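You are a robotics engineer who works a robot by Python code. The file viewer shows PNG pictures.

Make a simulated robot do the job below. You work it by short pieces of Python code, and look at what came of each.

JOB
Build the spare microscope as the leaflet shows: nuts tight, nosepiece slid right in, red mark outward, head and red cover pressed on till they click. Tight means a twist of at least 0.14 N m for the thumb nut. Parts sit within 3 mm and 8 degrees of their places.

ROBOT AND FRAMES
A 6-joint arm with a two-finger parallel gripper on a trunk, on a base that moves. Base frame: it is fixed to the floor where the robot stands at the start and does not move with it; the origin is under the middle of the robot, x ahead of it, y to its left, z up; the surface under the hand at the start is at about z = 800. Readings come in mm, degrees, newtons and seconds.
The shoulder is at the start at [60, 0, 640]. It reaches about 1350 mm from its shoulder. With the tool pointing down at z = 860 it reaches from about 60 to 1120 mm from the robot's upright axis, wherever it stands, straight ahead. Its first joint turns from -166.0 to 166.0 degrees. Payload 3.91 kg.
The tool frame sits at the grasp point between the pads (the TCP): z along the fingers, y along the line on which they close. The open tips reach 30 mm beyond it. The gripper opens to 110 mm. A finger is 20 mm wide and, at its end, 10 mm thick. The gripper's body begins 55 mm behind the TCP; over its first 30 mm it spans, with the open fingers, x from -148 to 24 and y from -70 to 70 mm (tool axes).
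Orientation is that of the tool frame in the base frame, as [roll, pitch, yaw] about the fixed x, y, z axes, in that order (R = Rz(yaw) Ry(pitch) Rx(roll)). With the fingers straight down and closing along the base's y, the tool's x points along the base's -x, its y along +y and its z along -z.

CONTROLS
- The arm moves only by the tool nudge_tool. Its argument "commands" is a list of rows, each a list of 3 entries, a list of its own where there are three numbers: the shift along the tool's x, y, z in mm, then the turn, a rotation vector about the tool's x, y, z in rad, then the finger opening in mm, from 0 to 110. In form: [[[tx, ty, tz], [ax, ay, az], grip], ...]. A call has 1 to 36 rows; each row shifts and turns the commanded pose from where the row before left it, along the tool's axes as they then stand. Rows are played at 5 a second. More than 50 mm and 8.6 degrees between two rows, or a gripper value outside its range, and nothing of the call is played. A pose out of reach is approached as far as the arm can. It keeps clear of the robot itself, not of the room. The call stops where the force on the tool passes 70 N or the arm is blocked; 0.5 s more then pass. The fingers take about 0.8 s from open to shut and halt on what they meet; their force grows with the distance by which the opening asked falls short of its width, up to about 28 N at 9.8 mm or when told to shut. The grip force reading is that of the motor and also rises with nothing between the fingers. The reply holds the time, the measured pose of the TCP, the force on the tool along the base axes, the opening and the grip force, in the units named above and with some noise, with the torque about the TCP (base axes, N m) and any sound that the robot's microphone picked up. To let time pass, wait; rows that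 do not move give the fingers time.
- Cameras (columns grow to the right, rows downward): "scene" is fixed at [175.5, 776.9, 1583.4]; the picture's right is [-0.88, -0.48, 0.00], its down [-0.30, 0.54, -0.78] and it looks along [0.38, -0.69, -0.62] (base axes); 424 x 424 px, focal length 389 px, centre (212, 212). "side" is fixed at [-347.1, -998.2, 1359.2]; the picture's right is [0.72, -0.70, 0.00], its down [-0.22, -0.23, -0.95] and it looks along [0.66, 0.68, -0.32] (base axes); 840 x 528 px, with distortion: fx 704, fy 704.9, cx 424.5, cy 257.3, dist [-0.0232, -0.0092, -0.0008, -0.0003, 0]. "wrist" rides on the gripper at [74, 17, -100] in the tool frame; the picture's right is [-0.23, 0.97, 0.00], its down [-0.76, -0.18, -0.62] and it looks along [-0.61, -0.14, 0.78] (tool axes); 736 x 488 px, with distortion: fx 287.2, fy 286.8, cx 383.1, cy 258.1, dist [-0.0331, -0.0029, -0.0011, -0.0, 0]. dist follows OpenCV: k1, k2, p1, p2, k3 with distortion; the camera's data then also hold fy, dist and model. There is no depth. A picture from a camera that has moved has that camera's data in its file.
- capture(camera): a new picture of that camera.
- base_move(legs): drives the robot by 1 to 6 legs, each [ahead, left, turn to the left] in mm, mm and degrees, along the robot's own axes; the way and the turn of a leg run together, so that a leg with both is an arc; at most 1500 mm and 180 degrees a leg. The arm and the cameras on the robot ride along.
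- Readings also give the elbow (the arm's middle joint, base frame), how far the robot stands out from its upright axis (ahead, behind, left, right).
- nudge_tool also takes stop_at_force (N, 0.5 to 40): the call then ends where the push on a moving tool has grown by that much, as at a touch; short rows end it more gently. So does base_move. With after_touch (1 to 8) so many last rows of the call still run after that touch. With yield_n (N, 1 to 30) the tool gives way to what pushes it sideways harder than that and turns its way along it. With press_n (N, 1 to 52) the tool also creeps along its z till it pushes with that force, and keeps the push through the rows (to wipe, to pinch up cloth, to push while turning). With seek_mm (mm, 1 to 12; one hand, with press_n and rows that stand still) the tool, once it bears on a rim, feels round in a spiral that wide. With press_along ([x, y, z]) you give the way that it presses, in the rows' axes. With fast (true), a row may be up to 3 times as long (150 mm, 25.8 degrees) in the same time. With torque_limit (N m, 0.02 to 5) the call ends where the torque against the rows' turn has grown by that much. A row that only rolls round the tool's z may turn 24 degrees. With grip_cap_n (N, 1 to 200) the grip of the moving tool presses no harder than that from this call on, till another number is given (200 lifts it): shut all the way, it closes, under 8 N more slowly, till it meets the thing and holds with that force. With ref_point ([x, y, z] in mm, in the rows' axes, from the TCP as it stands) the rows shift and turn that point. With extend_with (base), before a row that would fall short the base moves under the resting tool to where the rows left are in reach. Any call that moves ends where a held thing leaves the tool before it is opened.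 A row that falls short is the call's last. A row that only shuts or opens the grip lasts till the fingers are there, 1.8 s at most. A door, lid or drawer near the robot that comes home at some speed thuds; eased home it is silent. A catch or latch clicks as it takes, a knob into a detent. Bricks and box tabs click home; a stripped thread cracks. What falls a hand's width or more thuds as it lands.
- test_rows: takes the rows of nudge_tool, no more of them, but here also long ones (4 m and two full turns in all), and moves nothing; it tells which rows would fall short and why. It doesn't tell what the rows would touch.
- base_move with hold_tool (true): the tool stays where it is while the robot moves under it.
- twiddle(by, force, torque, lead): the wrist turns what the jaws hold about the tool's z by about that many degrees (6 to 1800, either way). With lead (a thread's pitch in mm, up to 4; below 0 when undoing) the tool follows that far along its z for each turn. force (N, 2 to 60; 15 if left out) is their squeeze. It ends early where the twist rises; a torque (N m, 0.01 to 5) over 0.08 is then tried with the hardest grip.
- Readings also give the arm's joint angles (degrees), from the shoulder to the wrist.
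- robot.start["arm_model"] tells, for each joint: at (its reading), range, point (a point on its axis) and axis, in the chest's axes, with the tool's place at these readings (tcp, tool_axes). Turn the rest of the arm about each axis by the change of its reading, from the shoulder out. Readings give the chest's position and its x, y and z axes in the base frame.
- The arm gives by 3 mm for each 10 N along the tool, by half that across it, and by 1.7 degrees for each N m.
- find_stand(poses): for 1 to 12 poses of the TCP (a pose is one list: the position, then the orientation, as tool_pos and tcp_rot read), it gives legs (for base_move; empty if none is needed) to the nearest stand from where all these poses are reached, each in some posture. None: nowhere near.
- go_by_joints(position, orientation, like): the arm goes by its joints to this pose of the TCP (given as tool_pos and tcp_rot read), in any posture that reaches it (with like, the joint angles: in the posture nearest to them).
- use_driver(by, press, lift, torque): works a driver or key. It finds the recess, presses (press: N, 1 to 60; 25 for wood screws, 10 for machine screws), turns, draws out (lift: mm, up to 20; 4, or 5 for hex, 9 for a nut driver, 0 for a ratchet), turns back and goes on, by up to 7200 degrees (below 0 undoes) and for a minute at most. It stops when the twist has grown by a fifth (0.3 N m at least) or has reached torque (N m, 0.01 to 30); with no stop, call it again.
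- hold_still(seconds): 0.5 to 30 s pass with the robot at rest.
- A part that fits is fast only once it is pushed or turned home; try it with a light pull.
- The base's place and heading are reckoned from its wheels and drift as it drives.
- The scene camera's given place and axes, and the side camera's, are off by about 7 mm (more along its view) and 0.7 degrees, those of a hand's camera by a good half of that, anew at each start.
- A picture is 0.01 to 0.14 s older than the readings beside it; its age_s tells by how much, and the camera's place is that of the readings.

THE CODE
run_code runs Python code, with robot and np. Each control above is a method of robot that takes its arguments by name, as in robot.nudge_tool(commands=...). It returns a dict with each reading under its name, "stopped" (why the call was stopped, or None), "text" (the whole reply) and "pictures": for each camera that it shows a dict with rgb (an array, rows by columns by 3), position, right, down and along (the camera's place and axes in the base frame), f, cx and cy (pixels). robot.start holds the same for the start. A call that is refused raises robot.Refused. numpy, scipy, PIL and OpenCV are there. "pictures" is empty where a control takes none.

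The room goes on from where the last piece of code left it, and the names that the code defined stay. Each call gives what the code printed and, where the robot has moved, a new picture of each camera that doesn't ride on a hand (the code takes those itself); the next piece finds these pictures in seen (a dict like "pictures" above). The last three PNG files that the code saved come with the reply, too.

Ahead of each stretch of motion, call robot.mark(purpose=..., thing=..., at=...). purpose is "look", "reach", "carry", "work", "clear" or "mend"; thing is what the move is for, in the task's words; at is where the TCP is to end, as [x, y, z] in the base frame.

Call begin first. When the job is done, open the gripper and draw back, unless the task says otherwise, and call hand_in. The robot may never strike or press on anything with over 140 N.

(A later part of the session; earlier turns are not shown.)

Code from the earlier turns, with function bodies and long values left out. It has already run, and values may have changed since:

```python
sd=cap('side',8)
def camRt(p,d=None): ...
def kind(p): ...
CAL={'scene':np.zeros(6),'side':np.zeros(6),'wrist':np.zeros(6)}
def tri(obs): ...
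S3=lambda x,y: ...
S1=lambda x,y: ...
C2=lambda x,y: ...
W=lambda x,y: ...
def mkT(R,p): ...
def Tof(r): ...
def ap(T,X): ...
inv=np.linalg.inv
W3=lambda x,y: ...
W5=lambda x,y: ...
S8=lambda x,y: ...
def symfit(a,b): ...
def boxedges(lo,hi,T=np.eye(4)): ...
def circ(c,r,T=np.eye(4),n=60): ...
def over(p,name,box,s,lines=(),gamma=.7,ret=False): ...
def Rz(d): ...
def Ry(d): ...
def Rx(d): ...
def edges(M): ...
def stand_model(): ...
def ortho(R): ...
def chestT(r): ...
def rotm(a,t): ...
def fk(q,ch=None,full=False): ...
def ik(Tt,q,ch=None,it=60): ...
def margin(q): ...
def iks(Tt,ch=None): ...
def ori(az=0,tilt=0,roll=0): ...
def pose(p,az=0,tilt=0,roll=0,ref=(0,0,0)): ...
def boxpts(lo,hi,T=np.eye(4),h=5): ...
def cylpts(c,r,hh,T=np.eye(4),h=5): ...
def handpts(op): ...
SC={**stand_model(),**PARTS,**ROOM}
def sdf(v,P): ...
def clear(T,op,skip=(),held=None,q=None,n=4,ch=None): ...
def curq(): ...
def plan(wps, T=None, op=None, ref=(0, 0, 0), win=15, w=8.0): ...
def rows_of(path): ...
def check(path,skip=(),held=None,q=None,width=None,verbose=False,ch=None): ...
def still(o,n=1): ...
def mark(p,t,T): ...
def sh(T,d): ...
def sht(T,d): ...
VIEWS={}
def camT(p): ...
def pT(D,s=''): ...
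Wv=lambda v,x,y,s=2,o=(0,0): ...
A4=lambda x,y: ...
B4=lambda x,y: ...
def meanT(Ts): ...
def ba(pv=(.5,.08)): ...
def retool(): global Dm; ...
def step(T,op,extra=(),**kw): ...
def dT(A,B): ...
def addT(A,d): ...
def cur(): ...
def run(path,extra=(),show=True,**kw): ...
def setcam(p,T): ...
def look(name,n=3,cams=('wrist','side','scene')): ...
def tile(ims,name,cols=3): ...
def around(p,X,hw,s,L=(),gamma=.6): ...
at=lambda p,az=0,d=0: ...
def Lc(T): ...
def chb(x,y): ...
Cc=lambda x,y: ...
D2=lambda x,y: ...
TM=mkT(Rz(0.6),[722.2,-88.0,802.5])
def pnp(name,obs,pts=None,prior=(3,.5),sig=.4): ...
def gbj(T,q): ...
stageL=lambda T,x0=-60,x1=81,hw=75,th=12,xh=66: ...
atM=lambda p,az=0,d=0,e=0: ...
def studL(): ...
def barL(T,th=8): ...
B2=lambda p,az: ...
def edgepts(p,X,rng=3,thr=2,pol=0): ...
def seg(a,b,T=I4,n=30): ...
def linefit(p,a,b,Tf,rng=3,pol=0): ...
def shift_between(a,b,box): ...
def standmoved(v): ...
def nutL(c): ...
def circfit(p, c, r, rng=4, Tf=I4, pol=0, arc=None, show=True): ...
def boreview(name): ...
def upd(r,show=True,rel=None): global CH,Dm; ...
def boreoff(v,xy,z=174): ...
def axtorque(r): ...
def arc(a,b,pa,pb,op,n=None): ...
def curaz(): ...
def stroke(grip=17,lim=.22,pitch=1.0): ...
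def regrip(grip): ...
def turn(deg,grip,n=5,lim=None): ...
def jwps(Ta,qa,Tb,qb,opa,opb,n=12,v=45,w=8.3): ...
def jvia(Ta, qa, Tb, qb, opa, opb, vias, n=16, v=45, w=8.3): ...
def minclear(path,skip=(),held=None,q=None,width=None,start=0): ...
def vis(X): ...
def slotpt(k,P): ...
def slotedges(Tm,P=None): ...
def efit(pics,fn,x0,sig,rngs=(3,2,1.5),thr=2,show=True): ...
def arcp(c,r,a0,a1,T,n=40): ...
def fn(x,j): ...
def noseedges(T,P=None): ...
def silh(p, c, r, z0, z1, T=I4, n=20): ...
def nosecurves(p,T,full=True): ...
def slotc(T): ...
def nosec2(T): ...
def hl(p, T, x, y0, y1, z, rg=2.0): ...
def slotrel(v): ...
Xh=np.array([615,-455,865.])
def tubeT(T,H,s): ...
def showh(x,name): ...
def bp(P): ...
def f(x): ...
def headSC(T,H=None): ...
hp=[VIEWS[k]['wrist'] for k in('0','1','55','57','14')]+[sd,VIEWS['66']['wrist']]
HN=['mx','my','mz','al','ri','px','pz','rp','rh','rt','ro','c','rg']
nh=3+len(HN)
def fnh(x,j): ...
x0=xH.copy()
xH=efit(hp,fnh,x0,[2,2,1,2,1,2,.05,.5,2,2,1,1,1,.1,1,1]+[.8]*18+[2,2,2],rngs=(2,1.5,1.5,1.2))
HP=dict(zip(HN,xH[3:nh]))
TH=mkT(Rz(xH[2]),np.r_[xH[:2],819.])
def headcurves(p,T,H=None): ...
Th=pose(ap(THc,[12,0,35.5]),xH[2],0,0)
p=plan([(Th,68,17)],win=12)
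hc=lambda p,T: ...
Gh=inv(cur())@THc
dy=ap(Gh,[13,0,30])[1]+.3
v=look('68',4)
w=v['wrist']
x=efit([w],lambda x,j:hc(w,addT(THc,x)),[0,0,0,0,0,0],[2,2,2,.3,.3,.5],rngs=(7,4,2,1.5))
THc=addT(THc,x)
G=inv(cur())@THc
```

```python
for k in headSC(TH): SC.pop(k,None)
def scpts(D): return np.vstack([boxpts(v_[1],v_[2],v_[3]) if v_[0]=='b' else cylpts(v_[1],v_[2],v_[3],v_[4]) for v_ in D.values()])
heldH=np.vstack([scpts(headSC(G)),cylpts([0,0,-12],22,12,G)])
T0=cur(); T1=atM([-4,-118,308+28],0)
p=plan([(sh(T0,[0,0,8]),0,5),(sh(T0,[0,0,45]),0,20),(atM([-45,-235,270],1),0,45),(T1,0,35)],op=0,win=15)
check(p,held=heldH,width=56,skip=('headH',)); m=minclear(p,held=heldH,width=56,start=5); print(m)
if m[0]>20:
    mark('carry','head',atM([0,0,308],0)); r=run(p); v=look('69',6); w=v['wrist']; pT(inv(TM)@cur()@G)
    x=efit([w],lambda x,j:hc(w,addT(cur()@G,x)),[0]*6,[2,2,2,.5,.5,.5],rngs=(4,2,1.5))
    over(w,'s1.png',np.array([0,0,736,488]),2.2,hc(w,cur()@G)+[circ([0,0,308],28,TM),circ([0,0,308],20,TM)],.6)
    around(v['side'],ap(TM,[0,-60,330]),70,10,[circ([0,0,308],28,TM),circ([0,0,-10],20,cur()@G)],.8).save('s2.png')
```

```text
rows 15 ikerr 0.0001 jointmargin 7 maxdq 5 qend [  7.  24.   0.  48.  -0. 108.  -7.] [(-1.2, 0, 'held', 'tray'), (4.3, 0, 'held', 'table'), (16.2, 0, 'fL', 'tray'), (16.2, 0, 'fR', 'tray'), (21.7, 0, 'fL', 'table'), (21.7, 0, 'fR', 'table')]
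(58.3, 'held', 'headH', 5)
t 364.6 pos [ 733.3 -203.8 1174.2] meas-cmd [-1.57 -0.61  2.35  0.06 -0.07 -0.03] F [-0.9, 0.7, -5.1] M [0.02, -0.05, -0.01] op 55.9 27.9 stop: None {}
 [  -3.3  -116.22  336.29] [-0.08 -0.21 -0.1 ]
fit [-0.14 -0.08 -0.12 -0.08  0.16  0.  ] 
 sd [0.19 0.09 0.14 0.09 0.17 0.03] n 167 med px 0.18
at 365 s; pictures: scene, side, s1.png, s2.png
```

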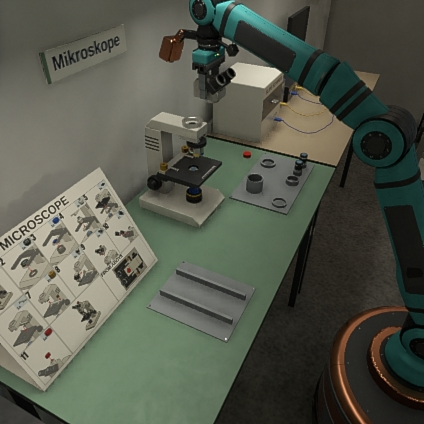

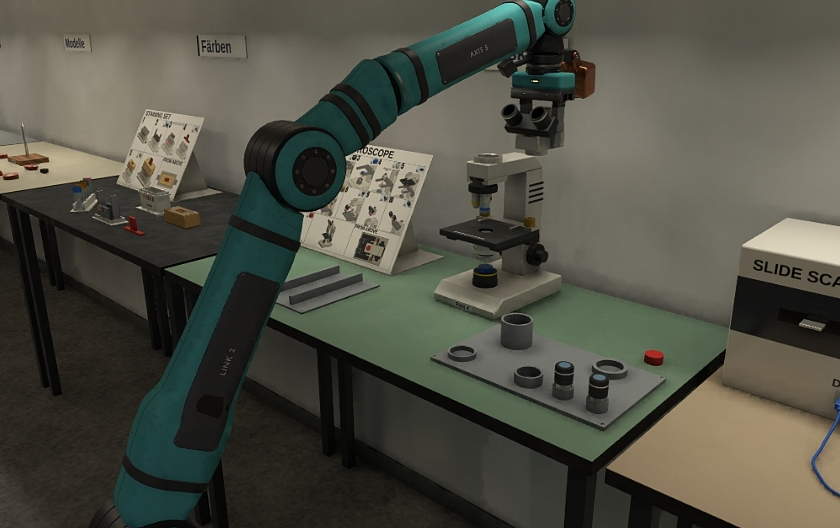

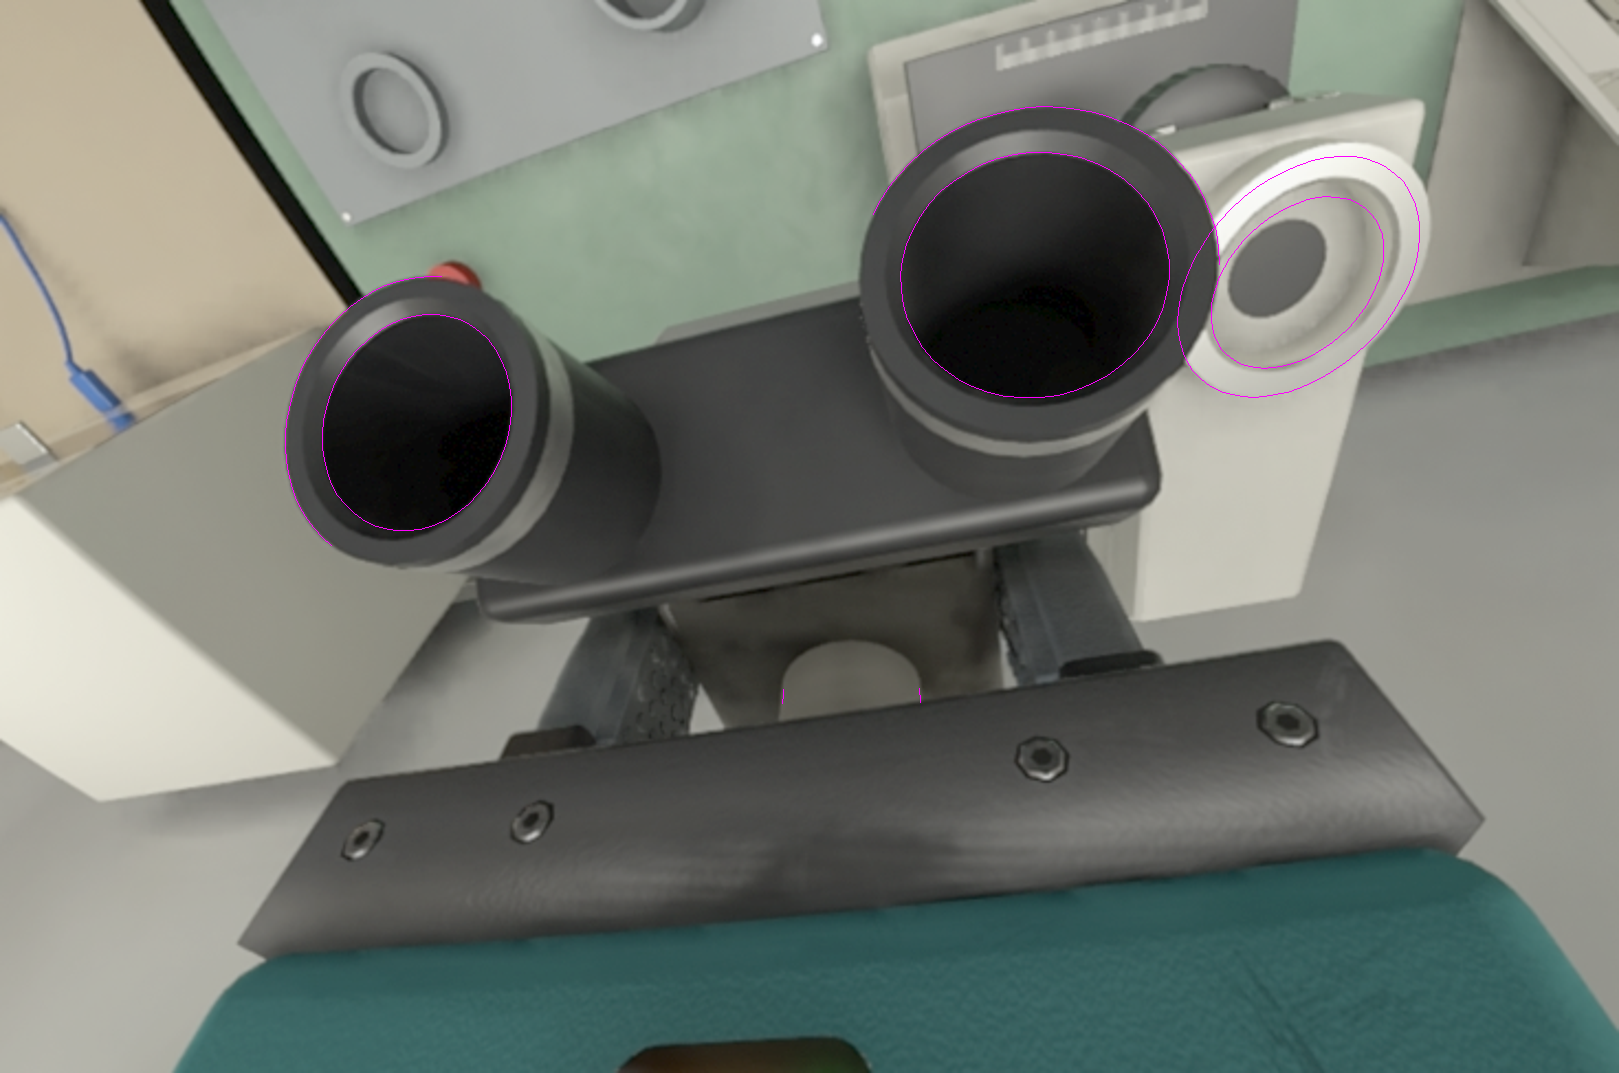

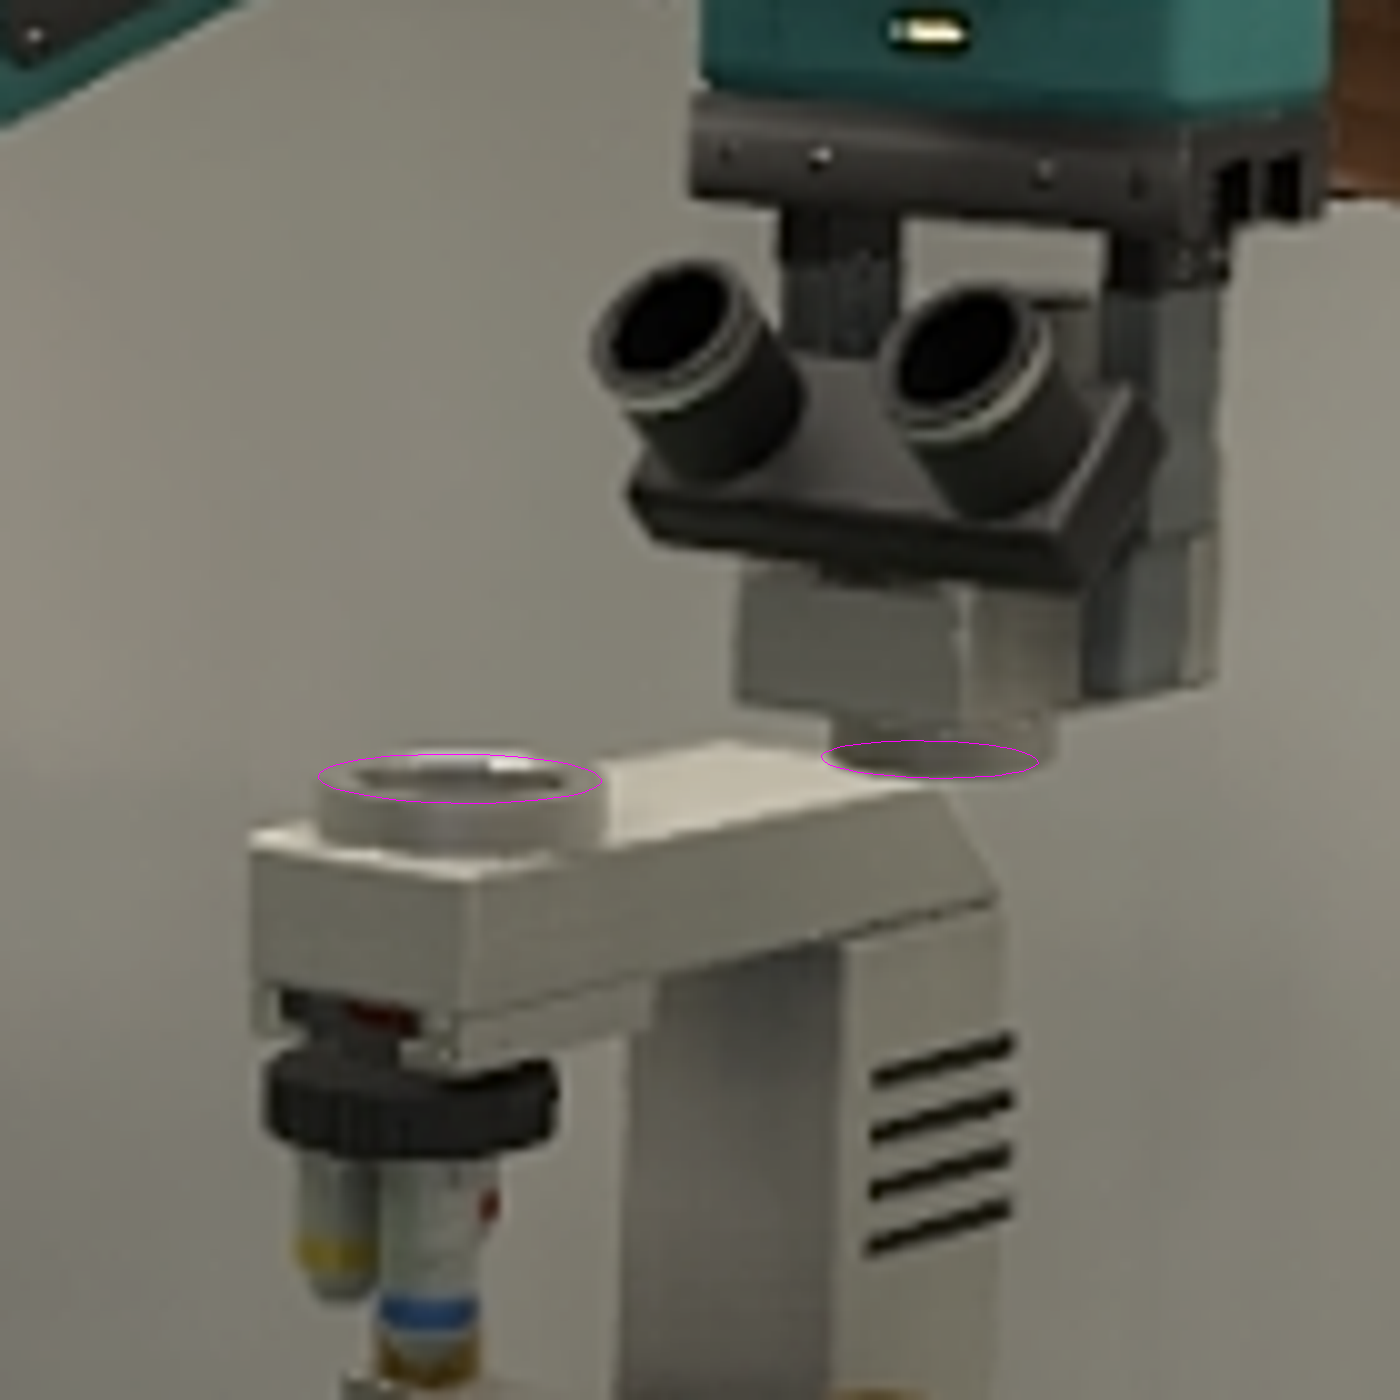

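```python
def ringc(x,j):
    T=sht(TM,x[:3]); return [circ([0,0,296.8],x[3],T,50),arcp([0,0,308],x[4],70,150,T,25),seg([30,29,295.5],[110,29,295.5],T,20),seg([60,-28.3,296],[110,-28.3,296],T,20)]
xr=efit([w],ringc,[-1.7,0,0,12,29],[3,3,1,3,1],rngs=(5,3,2,1.5))
xsd=efit([v['side']],lambda x,j:silh(v['side'],[x[0],0],x[1],-4,-9,cur()@G,6),[3,21],[5,3],rngs=(2,1.5),thr=1)
xrs=efit([v['side']],lambda x,j:silh(v['side'],[x[0],0],x[1],299,306,TM,6),[0,29],[5,3],rngs=(2,1.5),thr=1)
tile([around(w,ap(TM,[0,0,303]),80,5,ringc(xr,0)+[circ([0,0,306.3],21.5,sht(TM,xr[:3]))],1.2),around(v['scene'],ap(TM,[0,-60,330]),40,10,[circ([0,0,308],29,TM),circ([0,0,-10],21,cur()@G)]+edges(headSC(cur()@G)),.8)],'s1.png',2)
```

```text
fit [-2.59 -1.08  3.66 11.75 28.26] 
 sd [0.26 0.39 0.64 0.07 0.15] n 114 med px 0.19
fit [ 4.23 20.95] 
 sd [0.54 0.32] n 12 med px 0.00
fit [ 1.04 28.87] 
 sd [0.56 0.36] n 12 med px 0.07
at 365 s; pictures: s1.png
```

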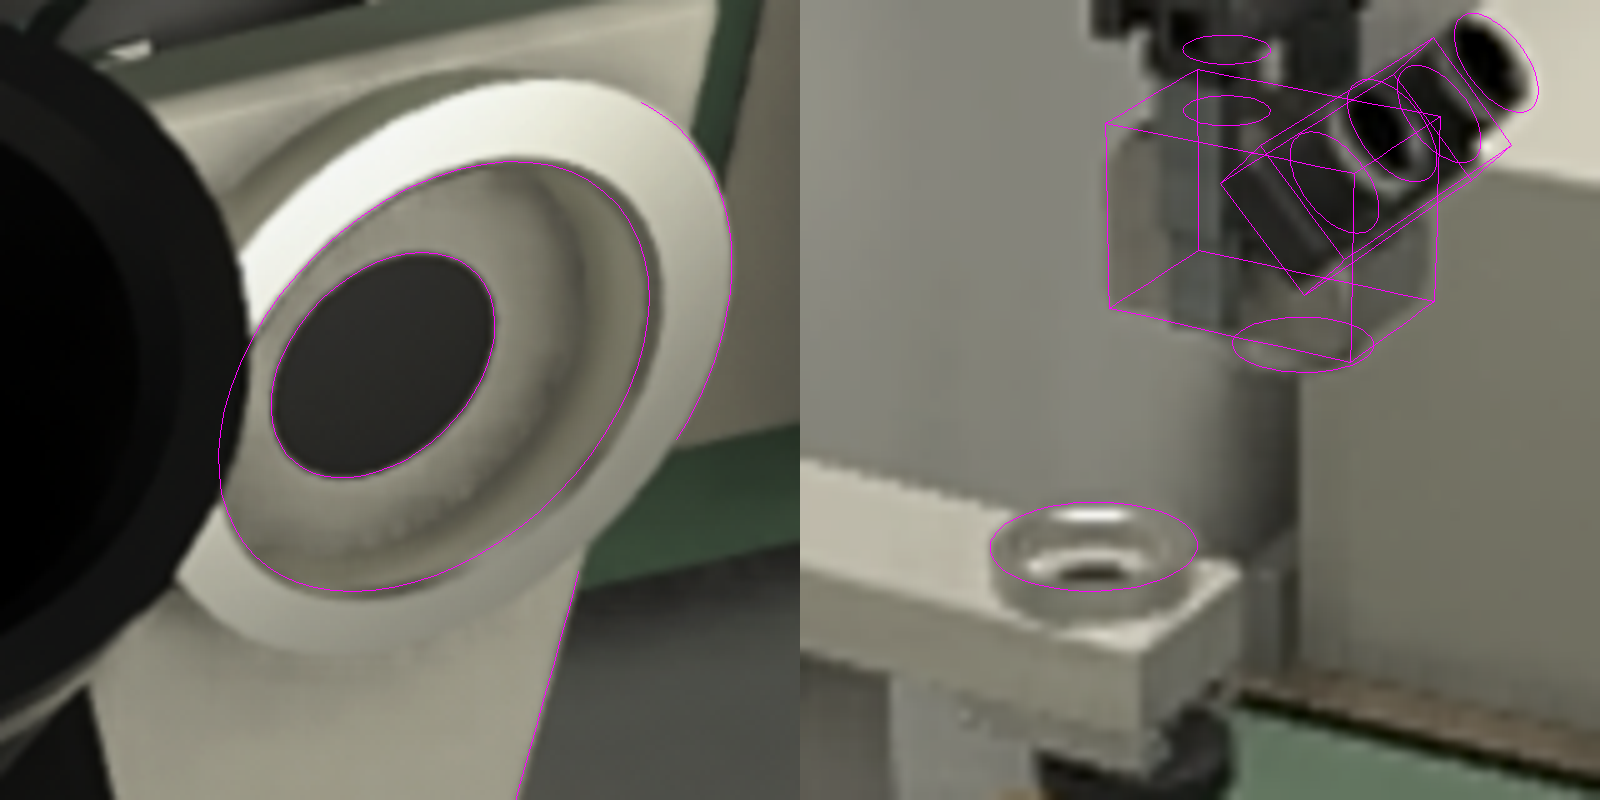

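```python
def ringc(x,j):
    T=sht(TM,x[:3]); return [circ([0,0,308-x[6]],x[3],T,50),arcp([0,0,308],x[4],-60,215,T,70),arcp([0,0,308],x[5],-40,150,T,50)]
xr=efit([w],ringc,[-2,.5,1,12,28.8,22.8,11.2],[3,3,1.5,.1,.15,2,2],rngs=(3,2,1.5,1.5))
T1=atM([xr[0],xr[1],308+xr[2]+10.5+5],0)
p=plan([(sh(T1,[0,-14,6]),0,32),(T1,0,12)],op=0,win=15); check(p,held=heldH,width=56)
r=run(p); v=look('70',8); w=v['wrist']; pT(inv(TM)@cur()@G)
def spig(v):
    Tg=v['T']@G
    a=efit([v['side']],lambda x,j:silh(v['side'],[x[0],0],x[1],-4,-9,Tg,6),[3,21],[5,3],rngs=(2,1.5),thr=1,show=False)
    b=efit([v['side']],lambda x,j:silh(v['side'],[x[0],0],x[1],299,306,TM,6),[0,29],[5,3],rngs=(2,1.5),thr=1,show=False)
    t=camRt(v['side'],CAL[kind(v['side'])])[1]; u=TM[:2,3]-t[:2]; u=np.array([u[1],-u[0]])/np.linalg.norm(u)
    print('side: spigot-ring along',u,'= %.2f'%((ap(Tg,[a[0],0,0])-ap(TM,[b[0],0,0]))[:2]@u),a,b)
spig(v)
tile([around(v['side'],ap(TM,[0,0,315]),25,16,(),.8),around(v['scene'],ap(TM,[0,0,315]),20,20,(),.8)],'s1.png',2)
over(w,'s2.png',np.array([0,0,736,488]),2.2,edges({'arm':SC['arm'],'stage':SC['stage']}),.6)
```

```text
fit [-1.79  0.08  1.26 11.91 28.9  22.36 10.83] 
 sd [0.27 0.41 0.65 0.06 0.12 0.11 0.15] n 167 med px 0.10
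rows 6 ikerr 0.0001 jointmargin 7 maxdq 2 qend [ -2.  22.   0.  51.  -0. 106.   1.] [(4.8, 6, 'held', 'hring'), (16.2, 6, 'held', 'arm'), (22.1, 6, 'fL', 'hring'), (22.2, 6, 'fR', 'hring'), (33.5, 6, 'fL', 'arm'), (33.6, 6, 'fR', 'arm')]
t 366.2 pos [ 733.6  -88.  1162.5] meas-cmd [-1.72 -1.51  2.19  0.16 -0.01  0.44] F [0.4, 0.4, -4.9] M [-0.02, 0.0, -0.04] op 55.9 27.8 stop: None {}
 [ -1.87  -0.47 324.55] [0.07 0.02 0.38]
side: spigot-ring along [ 0.65 -0.76] = 2.02 [ 3.3  20.87] [-1.2 27.3]
at 366 s; pictures: scene, side, s1.png, s2.png
```

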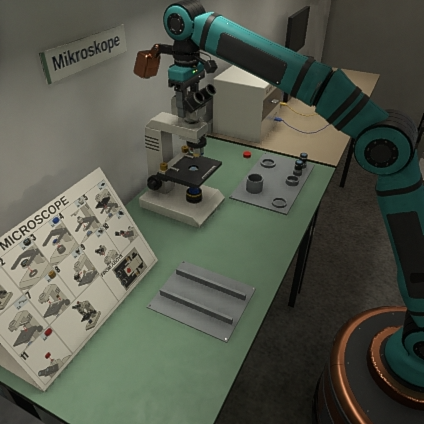

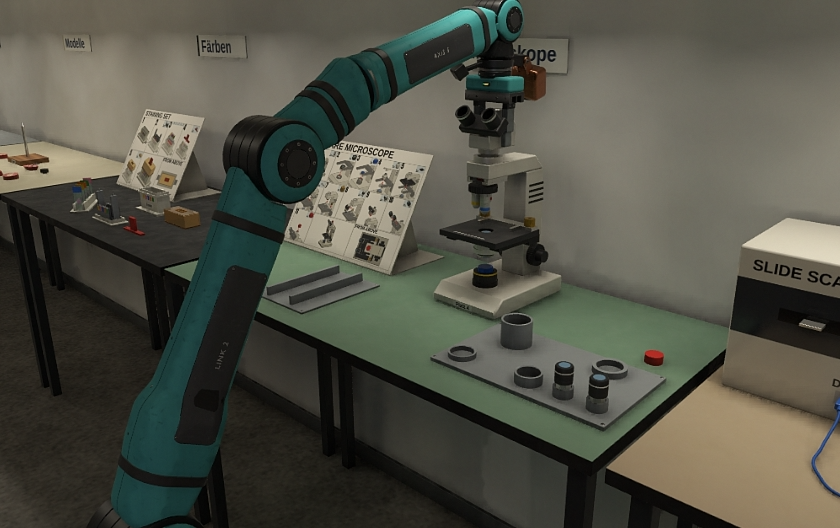

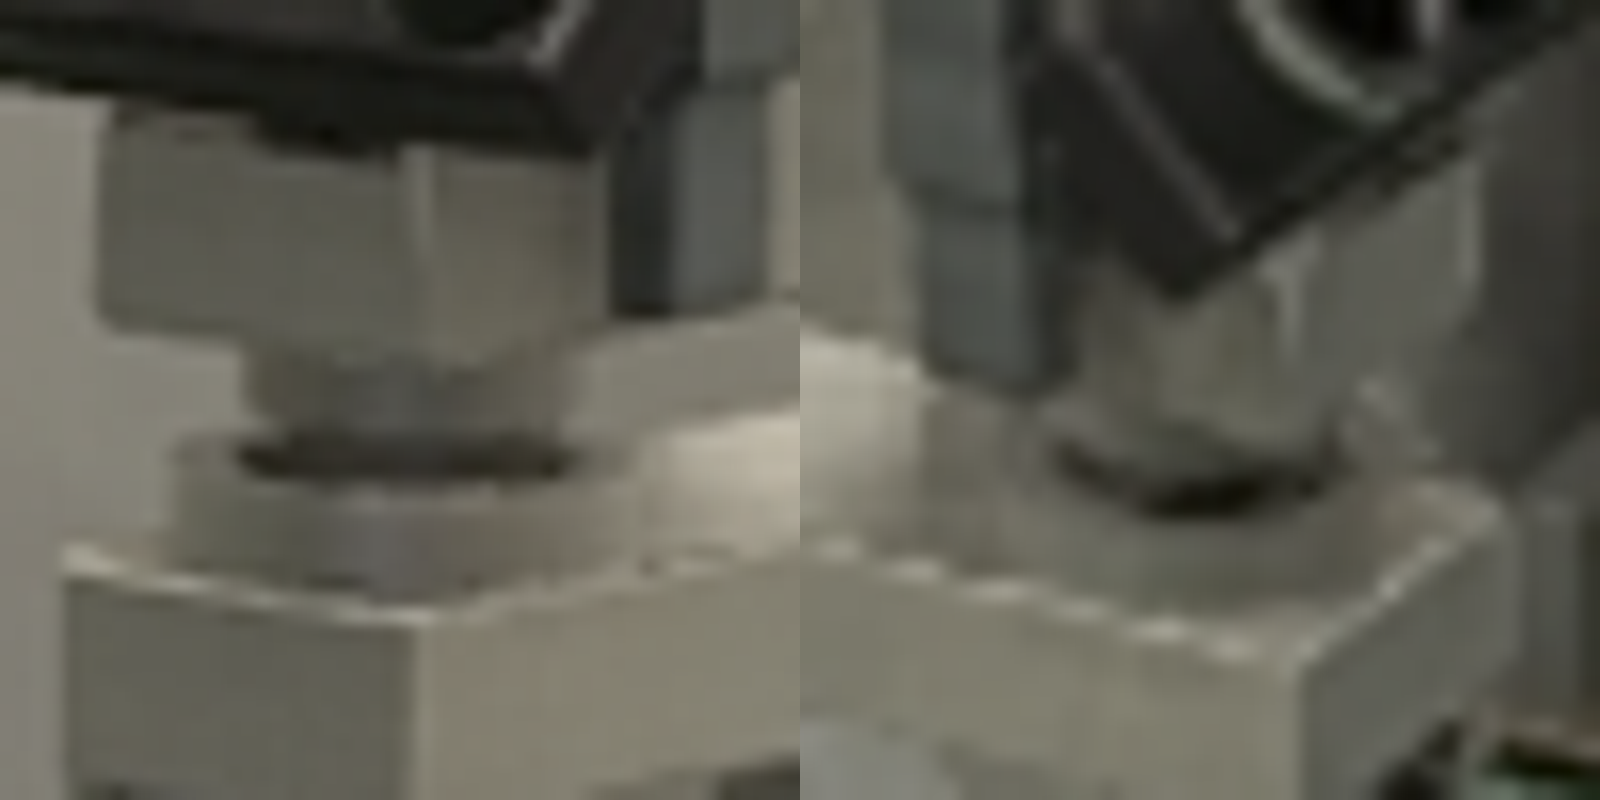

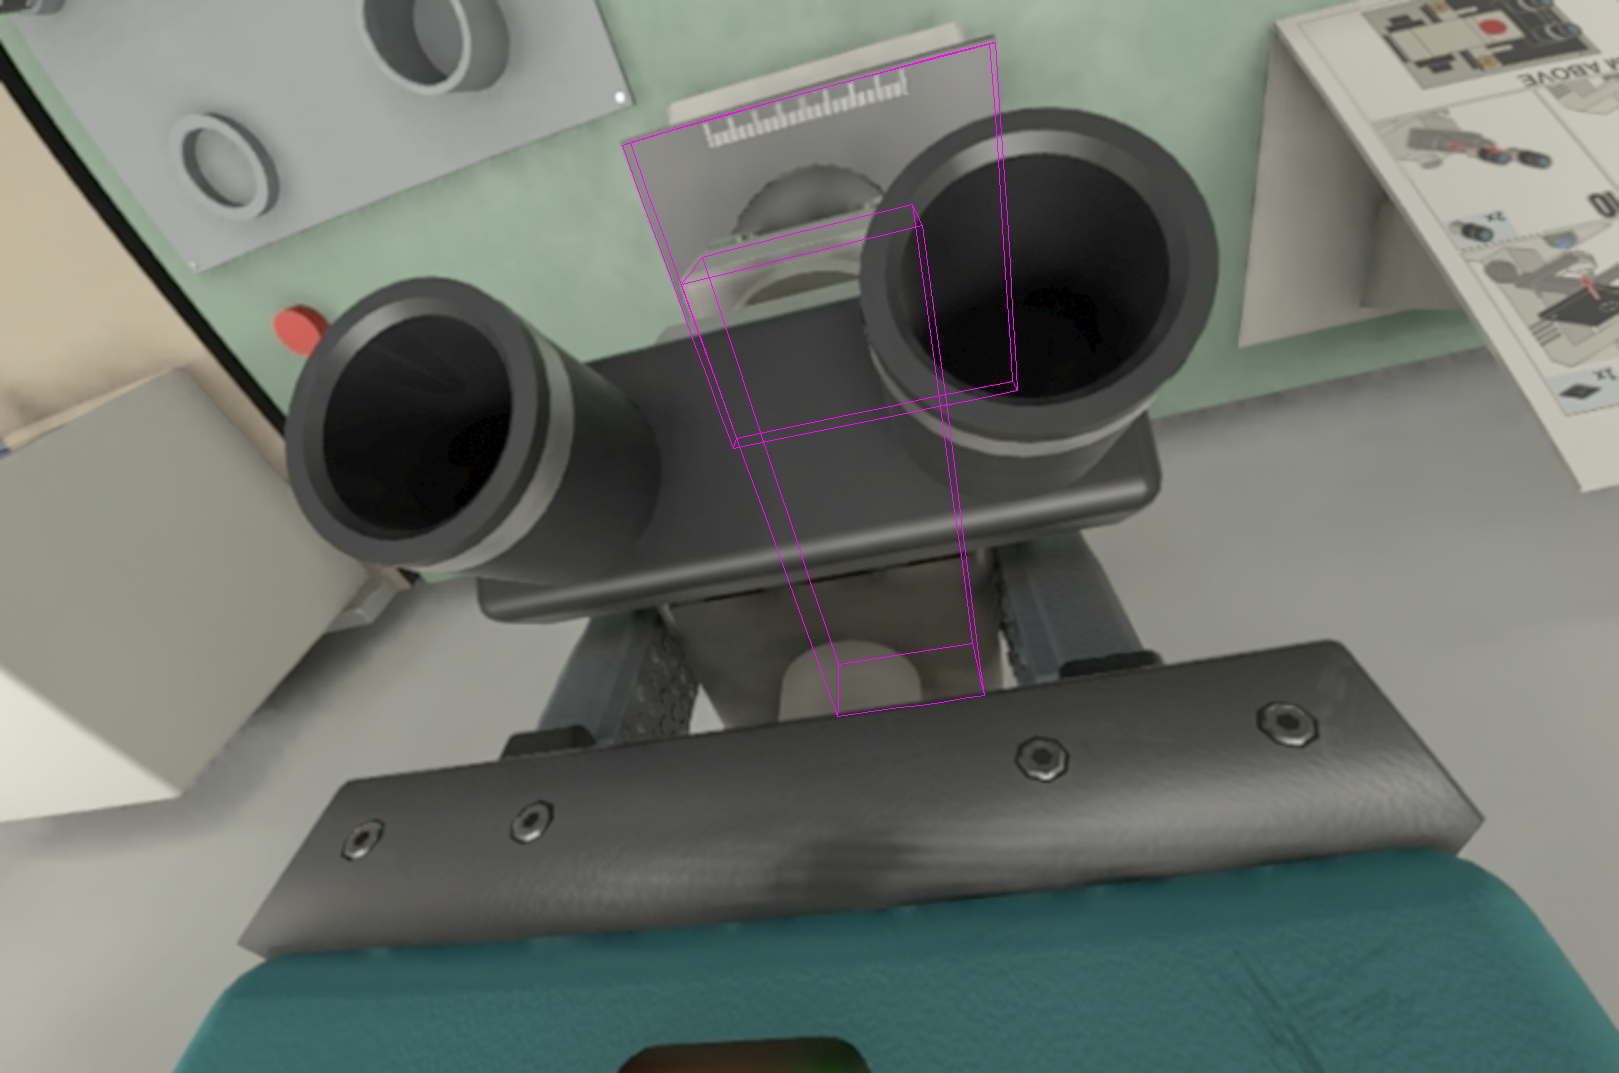

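```python
Tg=cur()@G
rc=lambda x,j:[arcp([0,0,308],22.36,140,222,sht(TM,x),50)]
x=efit([w],rc,xr[:3],[3,3,.5],rngs=(3,2,1.5)); Xr=ap(sht(TM,x),[0,0,308]); print(ap(inv(Tg),Xr))
around(w,ap(TM,[-22,0,308]),60,12,rc(x,0),.8).crop((0,300,1440,1140)).save('s1.png')
```

```text
fit [-1.35 -0.32  1.27] 
 sd [0.16 0.44 0.5 ] n 22 med px 0.33
[  0.53   0.12 -15.29]
at 366 s; pictures: s1.png
```

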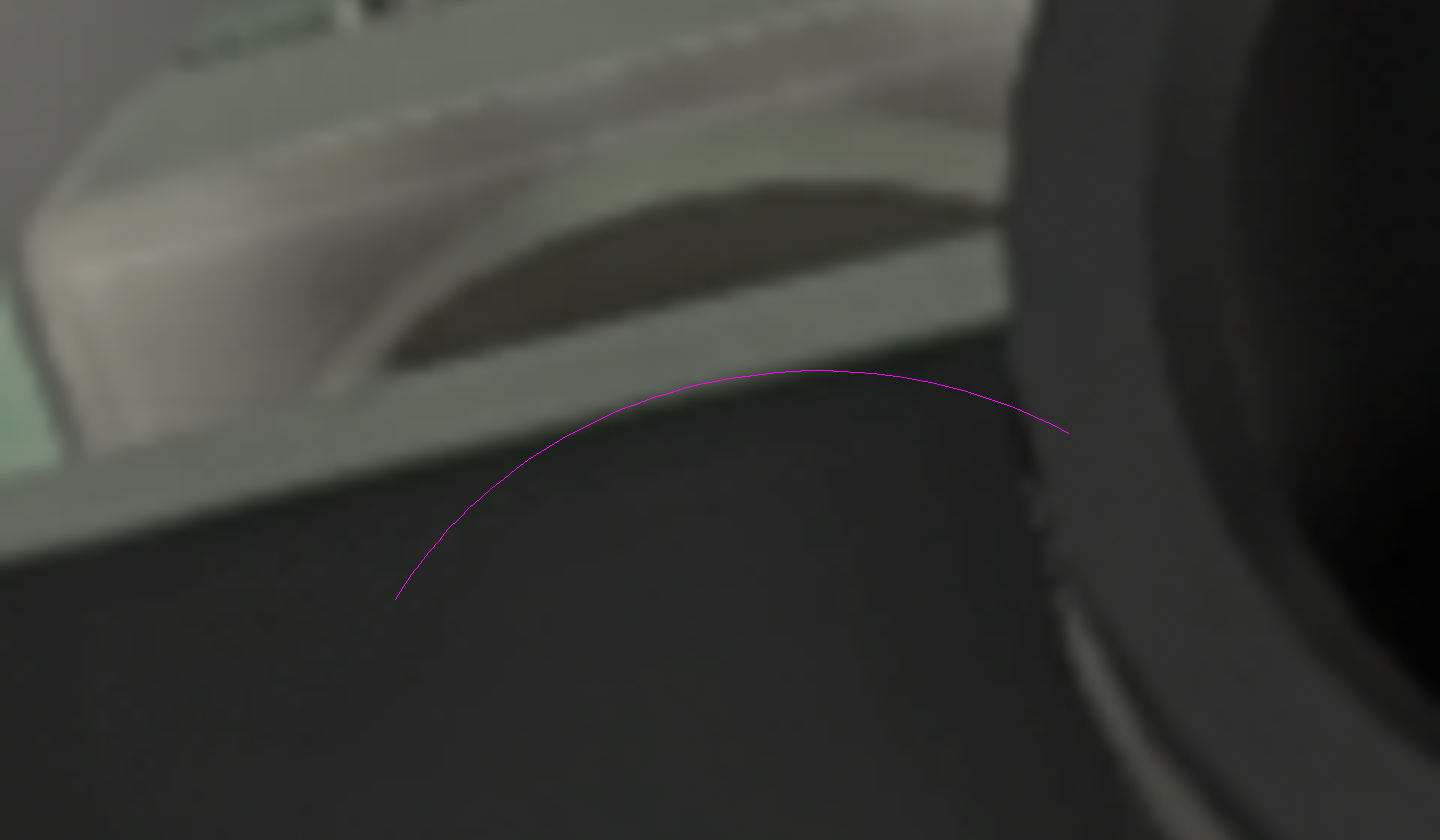

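```python
rc=lambda x,j:[arcp([0,0,308],28.9,150,209,sht(TM,x),50)]
x=efit([w],rc,xr[:3],[3,3,.5],rngs=(3,2,1.5)); Xr=ap(sht(TM,x),[0,0,308]); e=ap(inv(Tg),Xr); print(e)
im=around(w,ap(TM,[-22,0,308]),50,8,rc(x,0),.8)
if np.hypot(*e[:2])<2:
    d=Tg[:3,:3]@(e*[1,1,0])*.7+[-.15,.1,0]; T=cur()
    r=run([(T,0)]+[(sh(T,d+[0,0,-z]),0) for z in(2,3.7,5.2,6.7,8.5,10.3,12,13.5,14.8,16)],stop_at_force=6)
    print(r['text'][:130]); v=look('71',6); pT(inv(TM)@cur()@G)
tile([im,around(v['side'],ap(TM,[0,0,315]),25,16,(),.8)],'s1.png',2)
```

```text
fit [-2.02  0.16  1.25] 
 sd [0.12 0.17 0.5 ] n 46 med px 0.10
[ -0.14   0.61 -15.31]
t 368.2 pos [ 733.7  -87.5 1154.1] meas-cmd None F [-0.6, -1.3, -5.5] M [-0.11, 0.04, 0.05] op 55.9 27.7 stop: stopped in row 7: the force on the tool changed by as much as was asked; the commanded pose now lies on the row's line, as far along as the tool got {}
t: 368.2
tool_pos: [733.2, -88.6, 1153.8]
tcp_rot: [-179.9, 0.0, -179.0]
ft_force: [-0.6, -1.3, -5.5]
moment: [-0.11, 0.04, 0.05]

 [ -1.86  -0.03 316.22] [0.01 0.09 0.42]
at 368 s; pictures: scene, side, s1.png
```

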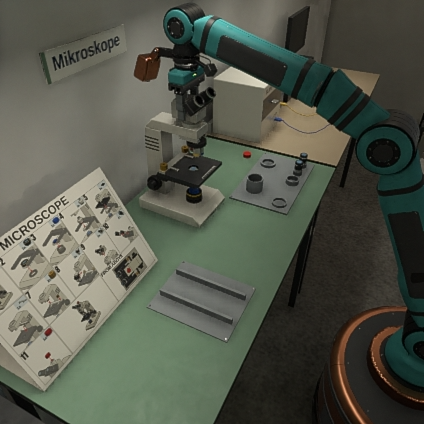

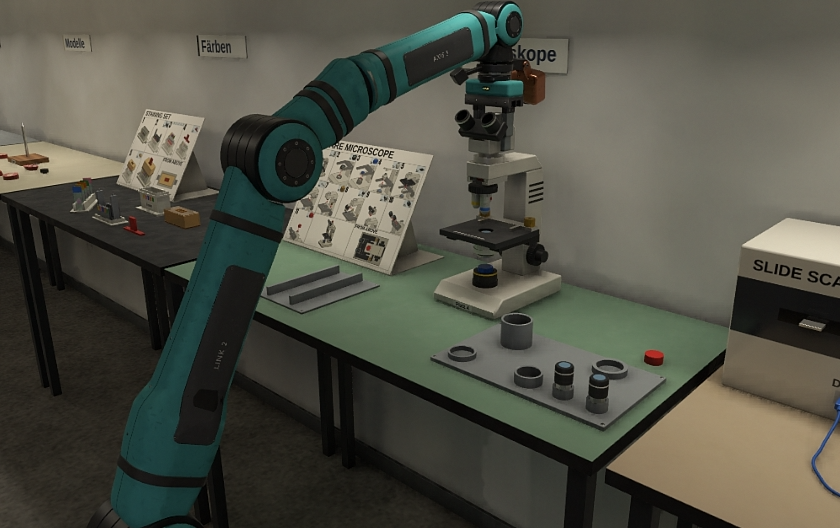

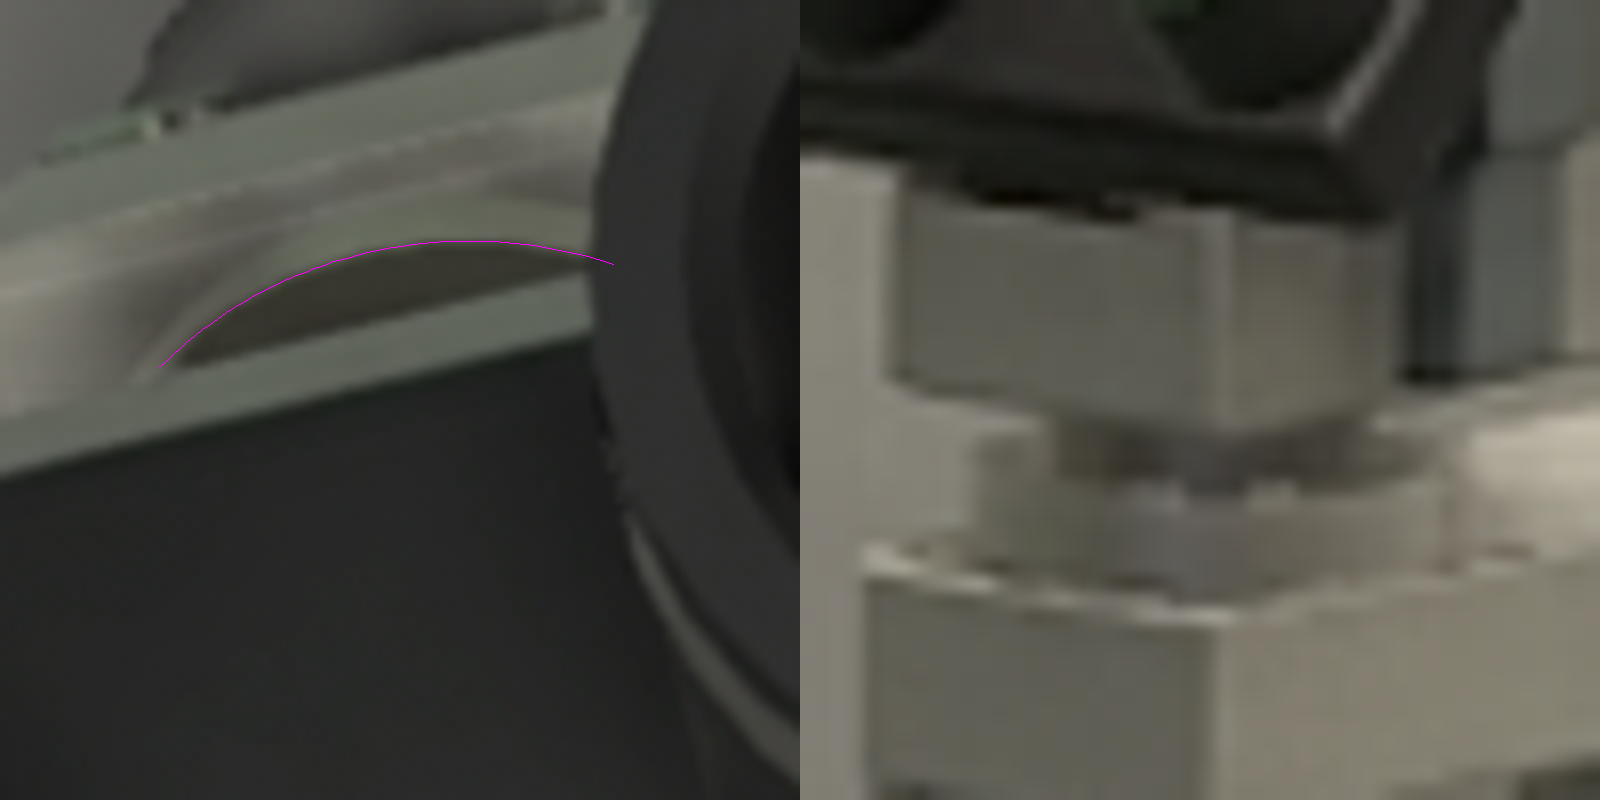

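```python
mark('work','head',atM([-1.9,0,309],0)); T=cur(); d=np.array([0,-.2,0])
r=run([(T,0)]+[(sh(T,d+[0,0,-z]),0) for z in np.arange(1.5,13.6,1.5)],still(0,2),stop_at_force=28)
print(r['text']); v=look('72',6); w=v['wrist']; pT(inv(TM)@cur()@G)
x=efit([w],lambda x,j:hc(w,addT(cur()@G,x)),[0]*6,[2,2,2,.5,.5,.5],rngs=(4,2,1.5))
tile([around(w,ap(TM,[-22,0,308]),200,2,hc(w,cur()@G),.7),around(v['side'],ap(TM,[0,0,315]),25,16,(),.8)],'s1.png',2)
```

```text
t 370.5 pos [ 733.4  -87.1 1145. ] meas-cmd [-0.26  0.77  5.13 -0.04  0.02 -0.04] F [5.4, -2.4, 6.8] M [-0.3, 0.12, 0.03] op 55.9 27.9 stop: None {'mean force': [4.51, -1.75, 7.42], 'heard': 'snap'}
t: 370.5
tool_pos: [732.8, -88.8, 1144.4]
tcp_rot: [-179.9, 0.0, -179.0]
ft_force: [5.4, -2.4, 6.8]
mean force: [4.51, -1.75, 7.42]
moment: [-0.3, 0.12, 0.03]
opening: 55.9
gripper_force: 27.9
joint angles: [-1.6, 21.3, 0.0, 54.5, 0.0, 103.9, 0.8]
elbow: [208.2, -105.6, 1175.1]
joints allow a turn about the tool's z of: [150.0, -160.0]
robot x, y, heading: [-107.4, -110.6, 0.2]
stands out: [993.0, 305.0, 305.0, 305.0]
chest position: [-48.3, -111.2, 639.6]
chest axes: [[1.0, 0.001, -0.0045], [-0.001, 1.0, 0.0001], [0.0045, -0.0001, 1.0]]
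heard: snap
 [ -2.09   0.42 307.09] [-0.02  0.11  0.38]
fit [ 0.01  0.01  0.15 -0.    0.14  0.02] 
 sd [0.19 0.09 0.14 0.09 0.16 0.03] n 166 med px 0.18
at 371 s; pictures: scene, side, s1.png
```

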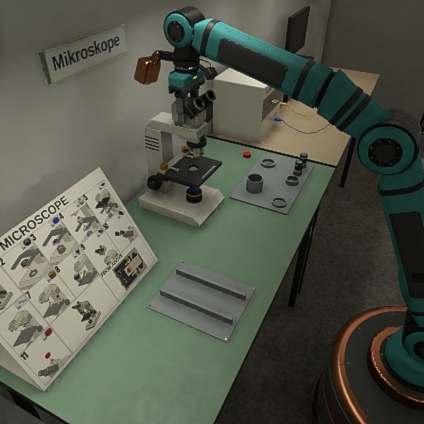

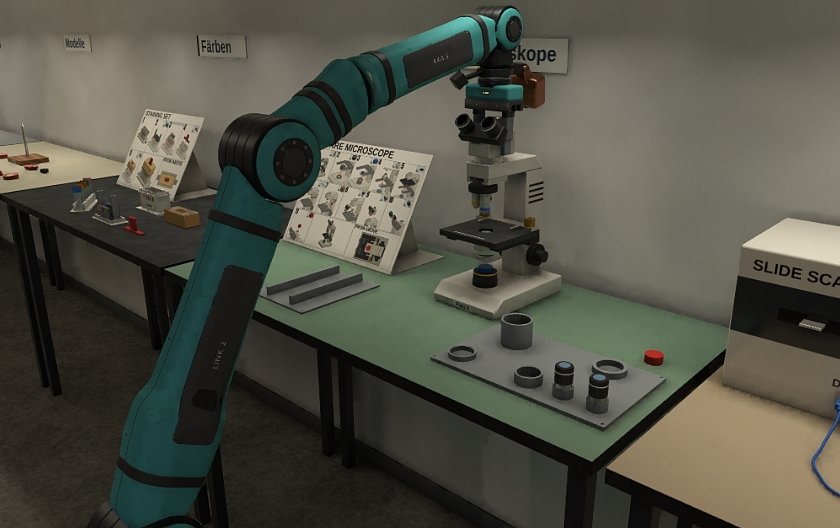

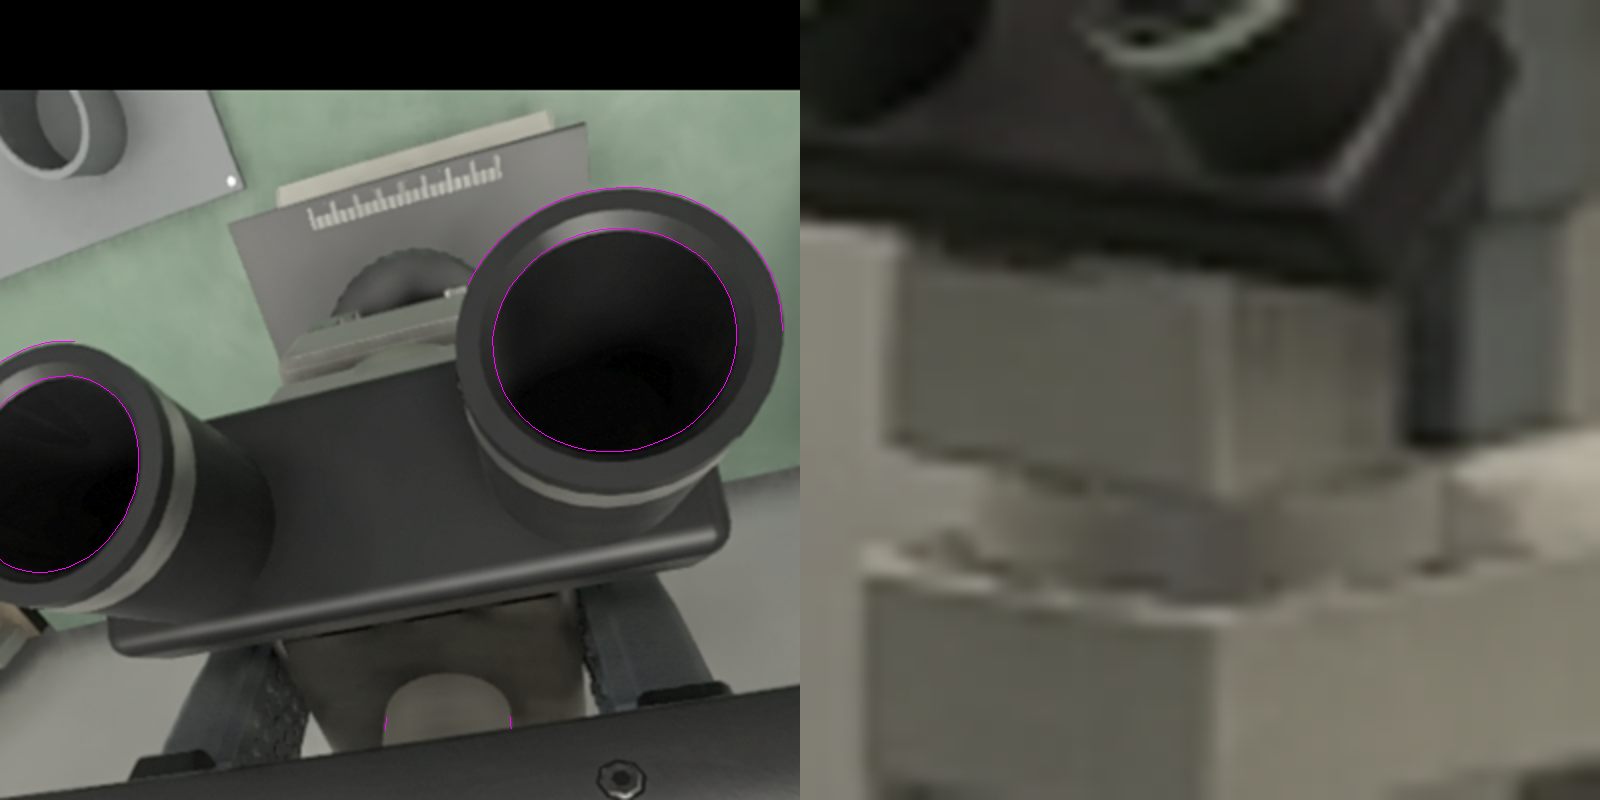

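```python
T=cur()
r=run([(T,0)]+[(sh(T,[.08*z,-.05*z,z]),0) for z in (2,4,5.4)],still(0,2)); pT(inv(TM)@cur()@G)
v=look('73',6)
THm=cur()@G
Xe=np.array([498,-476,840.])
for o in vis(Xe): print(o)
tile([around(VIEWS[k]['wrist'],Xe,hw,260/hw,(),.55) for k,hw in [('0',60),('14',130),('15',150),('7',120)]]+[around(v['side'],Xe,43,6,(),.6),around(v['side'],ap(TM,[0,0,315]),26,10,(),.8)],'s1.png',3)
```

```text
t 371.6 pos [ 733.5  -87.  1146.5] meas-cmd [-0.67  1.06 -0.25 -0.04  0.04 -0.04] F [-0.7, 1.2, -6.6] M [-0.44, -0.59, 0.08] op 55.9 27.9 stop: None {'mean force': [-3.16, 0.67, -4.1]}
 [ -2.05   0.49 308.57] [-0.02  0.13  0.38]
('0', 495, array([153., 113.]), array([ 489., -172., 1231.]))
('7', 223, array([ 60., 279.]), array([ 365., -296.,  846.]))
('8', 219, array([ 54., 330.]), array([ 375., -295.,  821.]))
('14', 195, array([214., 205.]), array([ 337., -368.,  818.]))
('15', 179, array([212., 269.]), array([ 364., -368.,  789.]))
('38', 533, array([147., 443.]), array([ 808., -160., 1137.]))
('39', 541, array([147., 458.]), array([ 807., -143., 1134.]))
('40', 539, array([145., 457.]), array([ 808., -145., 1133.]))
('41', 533, array([139., 464.]), array([ 807., -145., 1122.]))
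at 372 s; pictures: scene, side, s1.png
```

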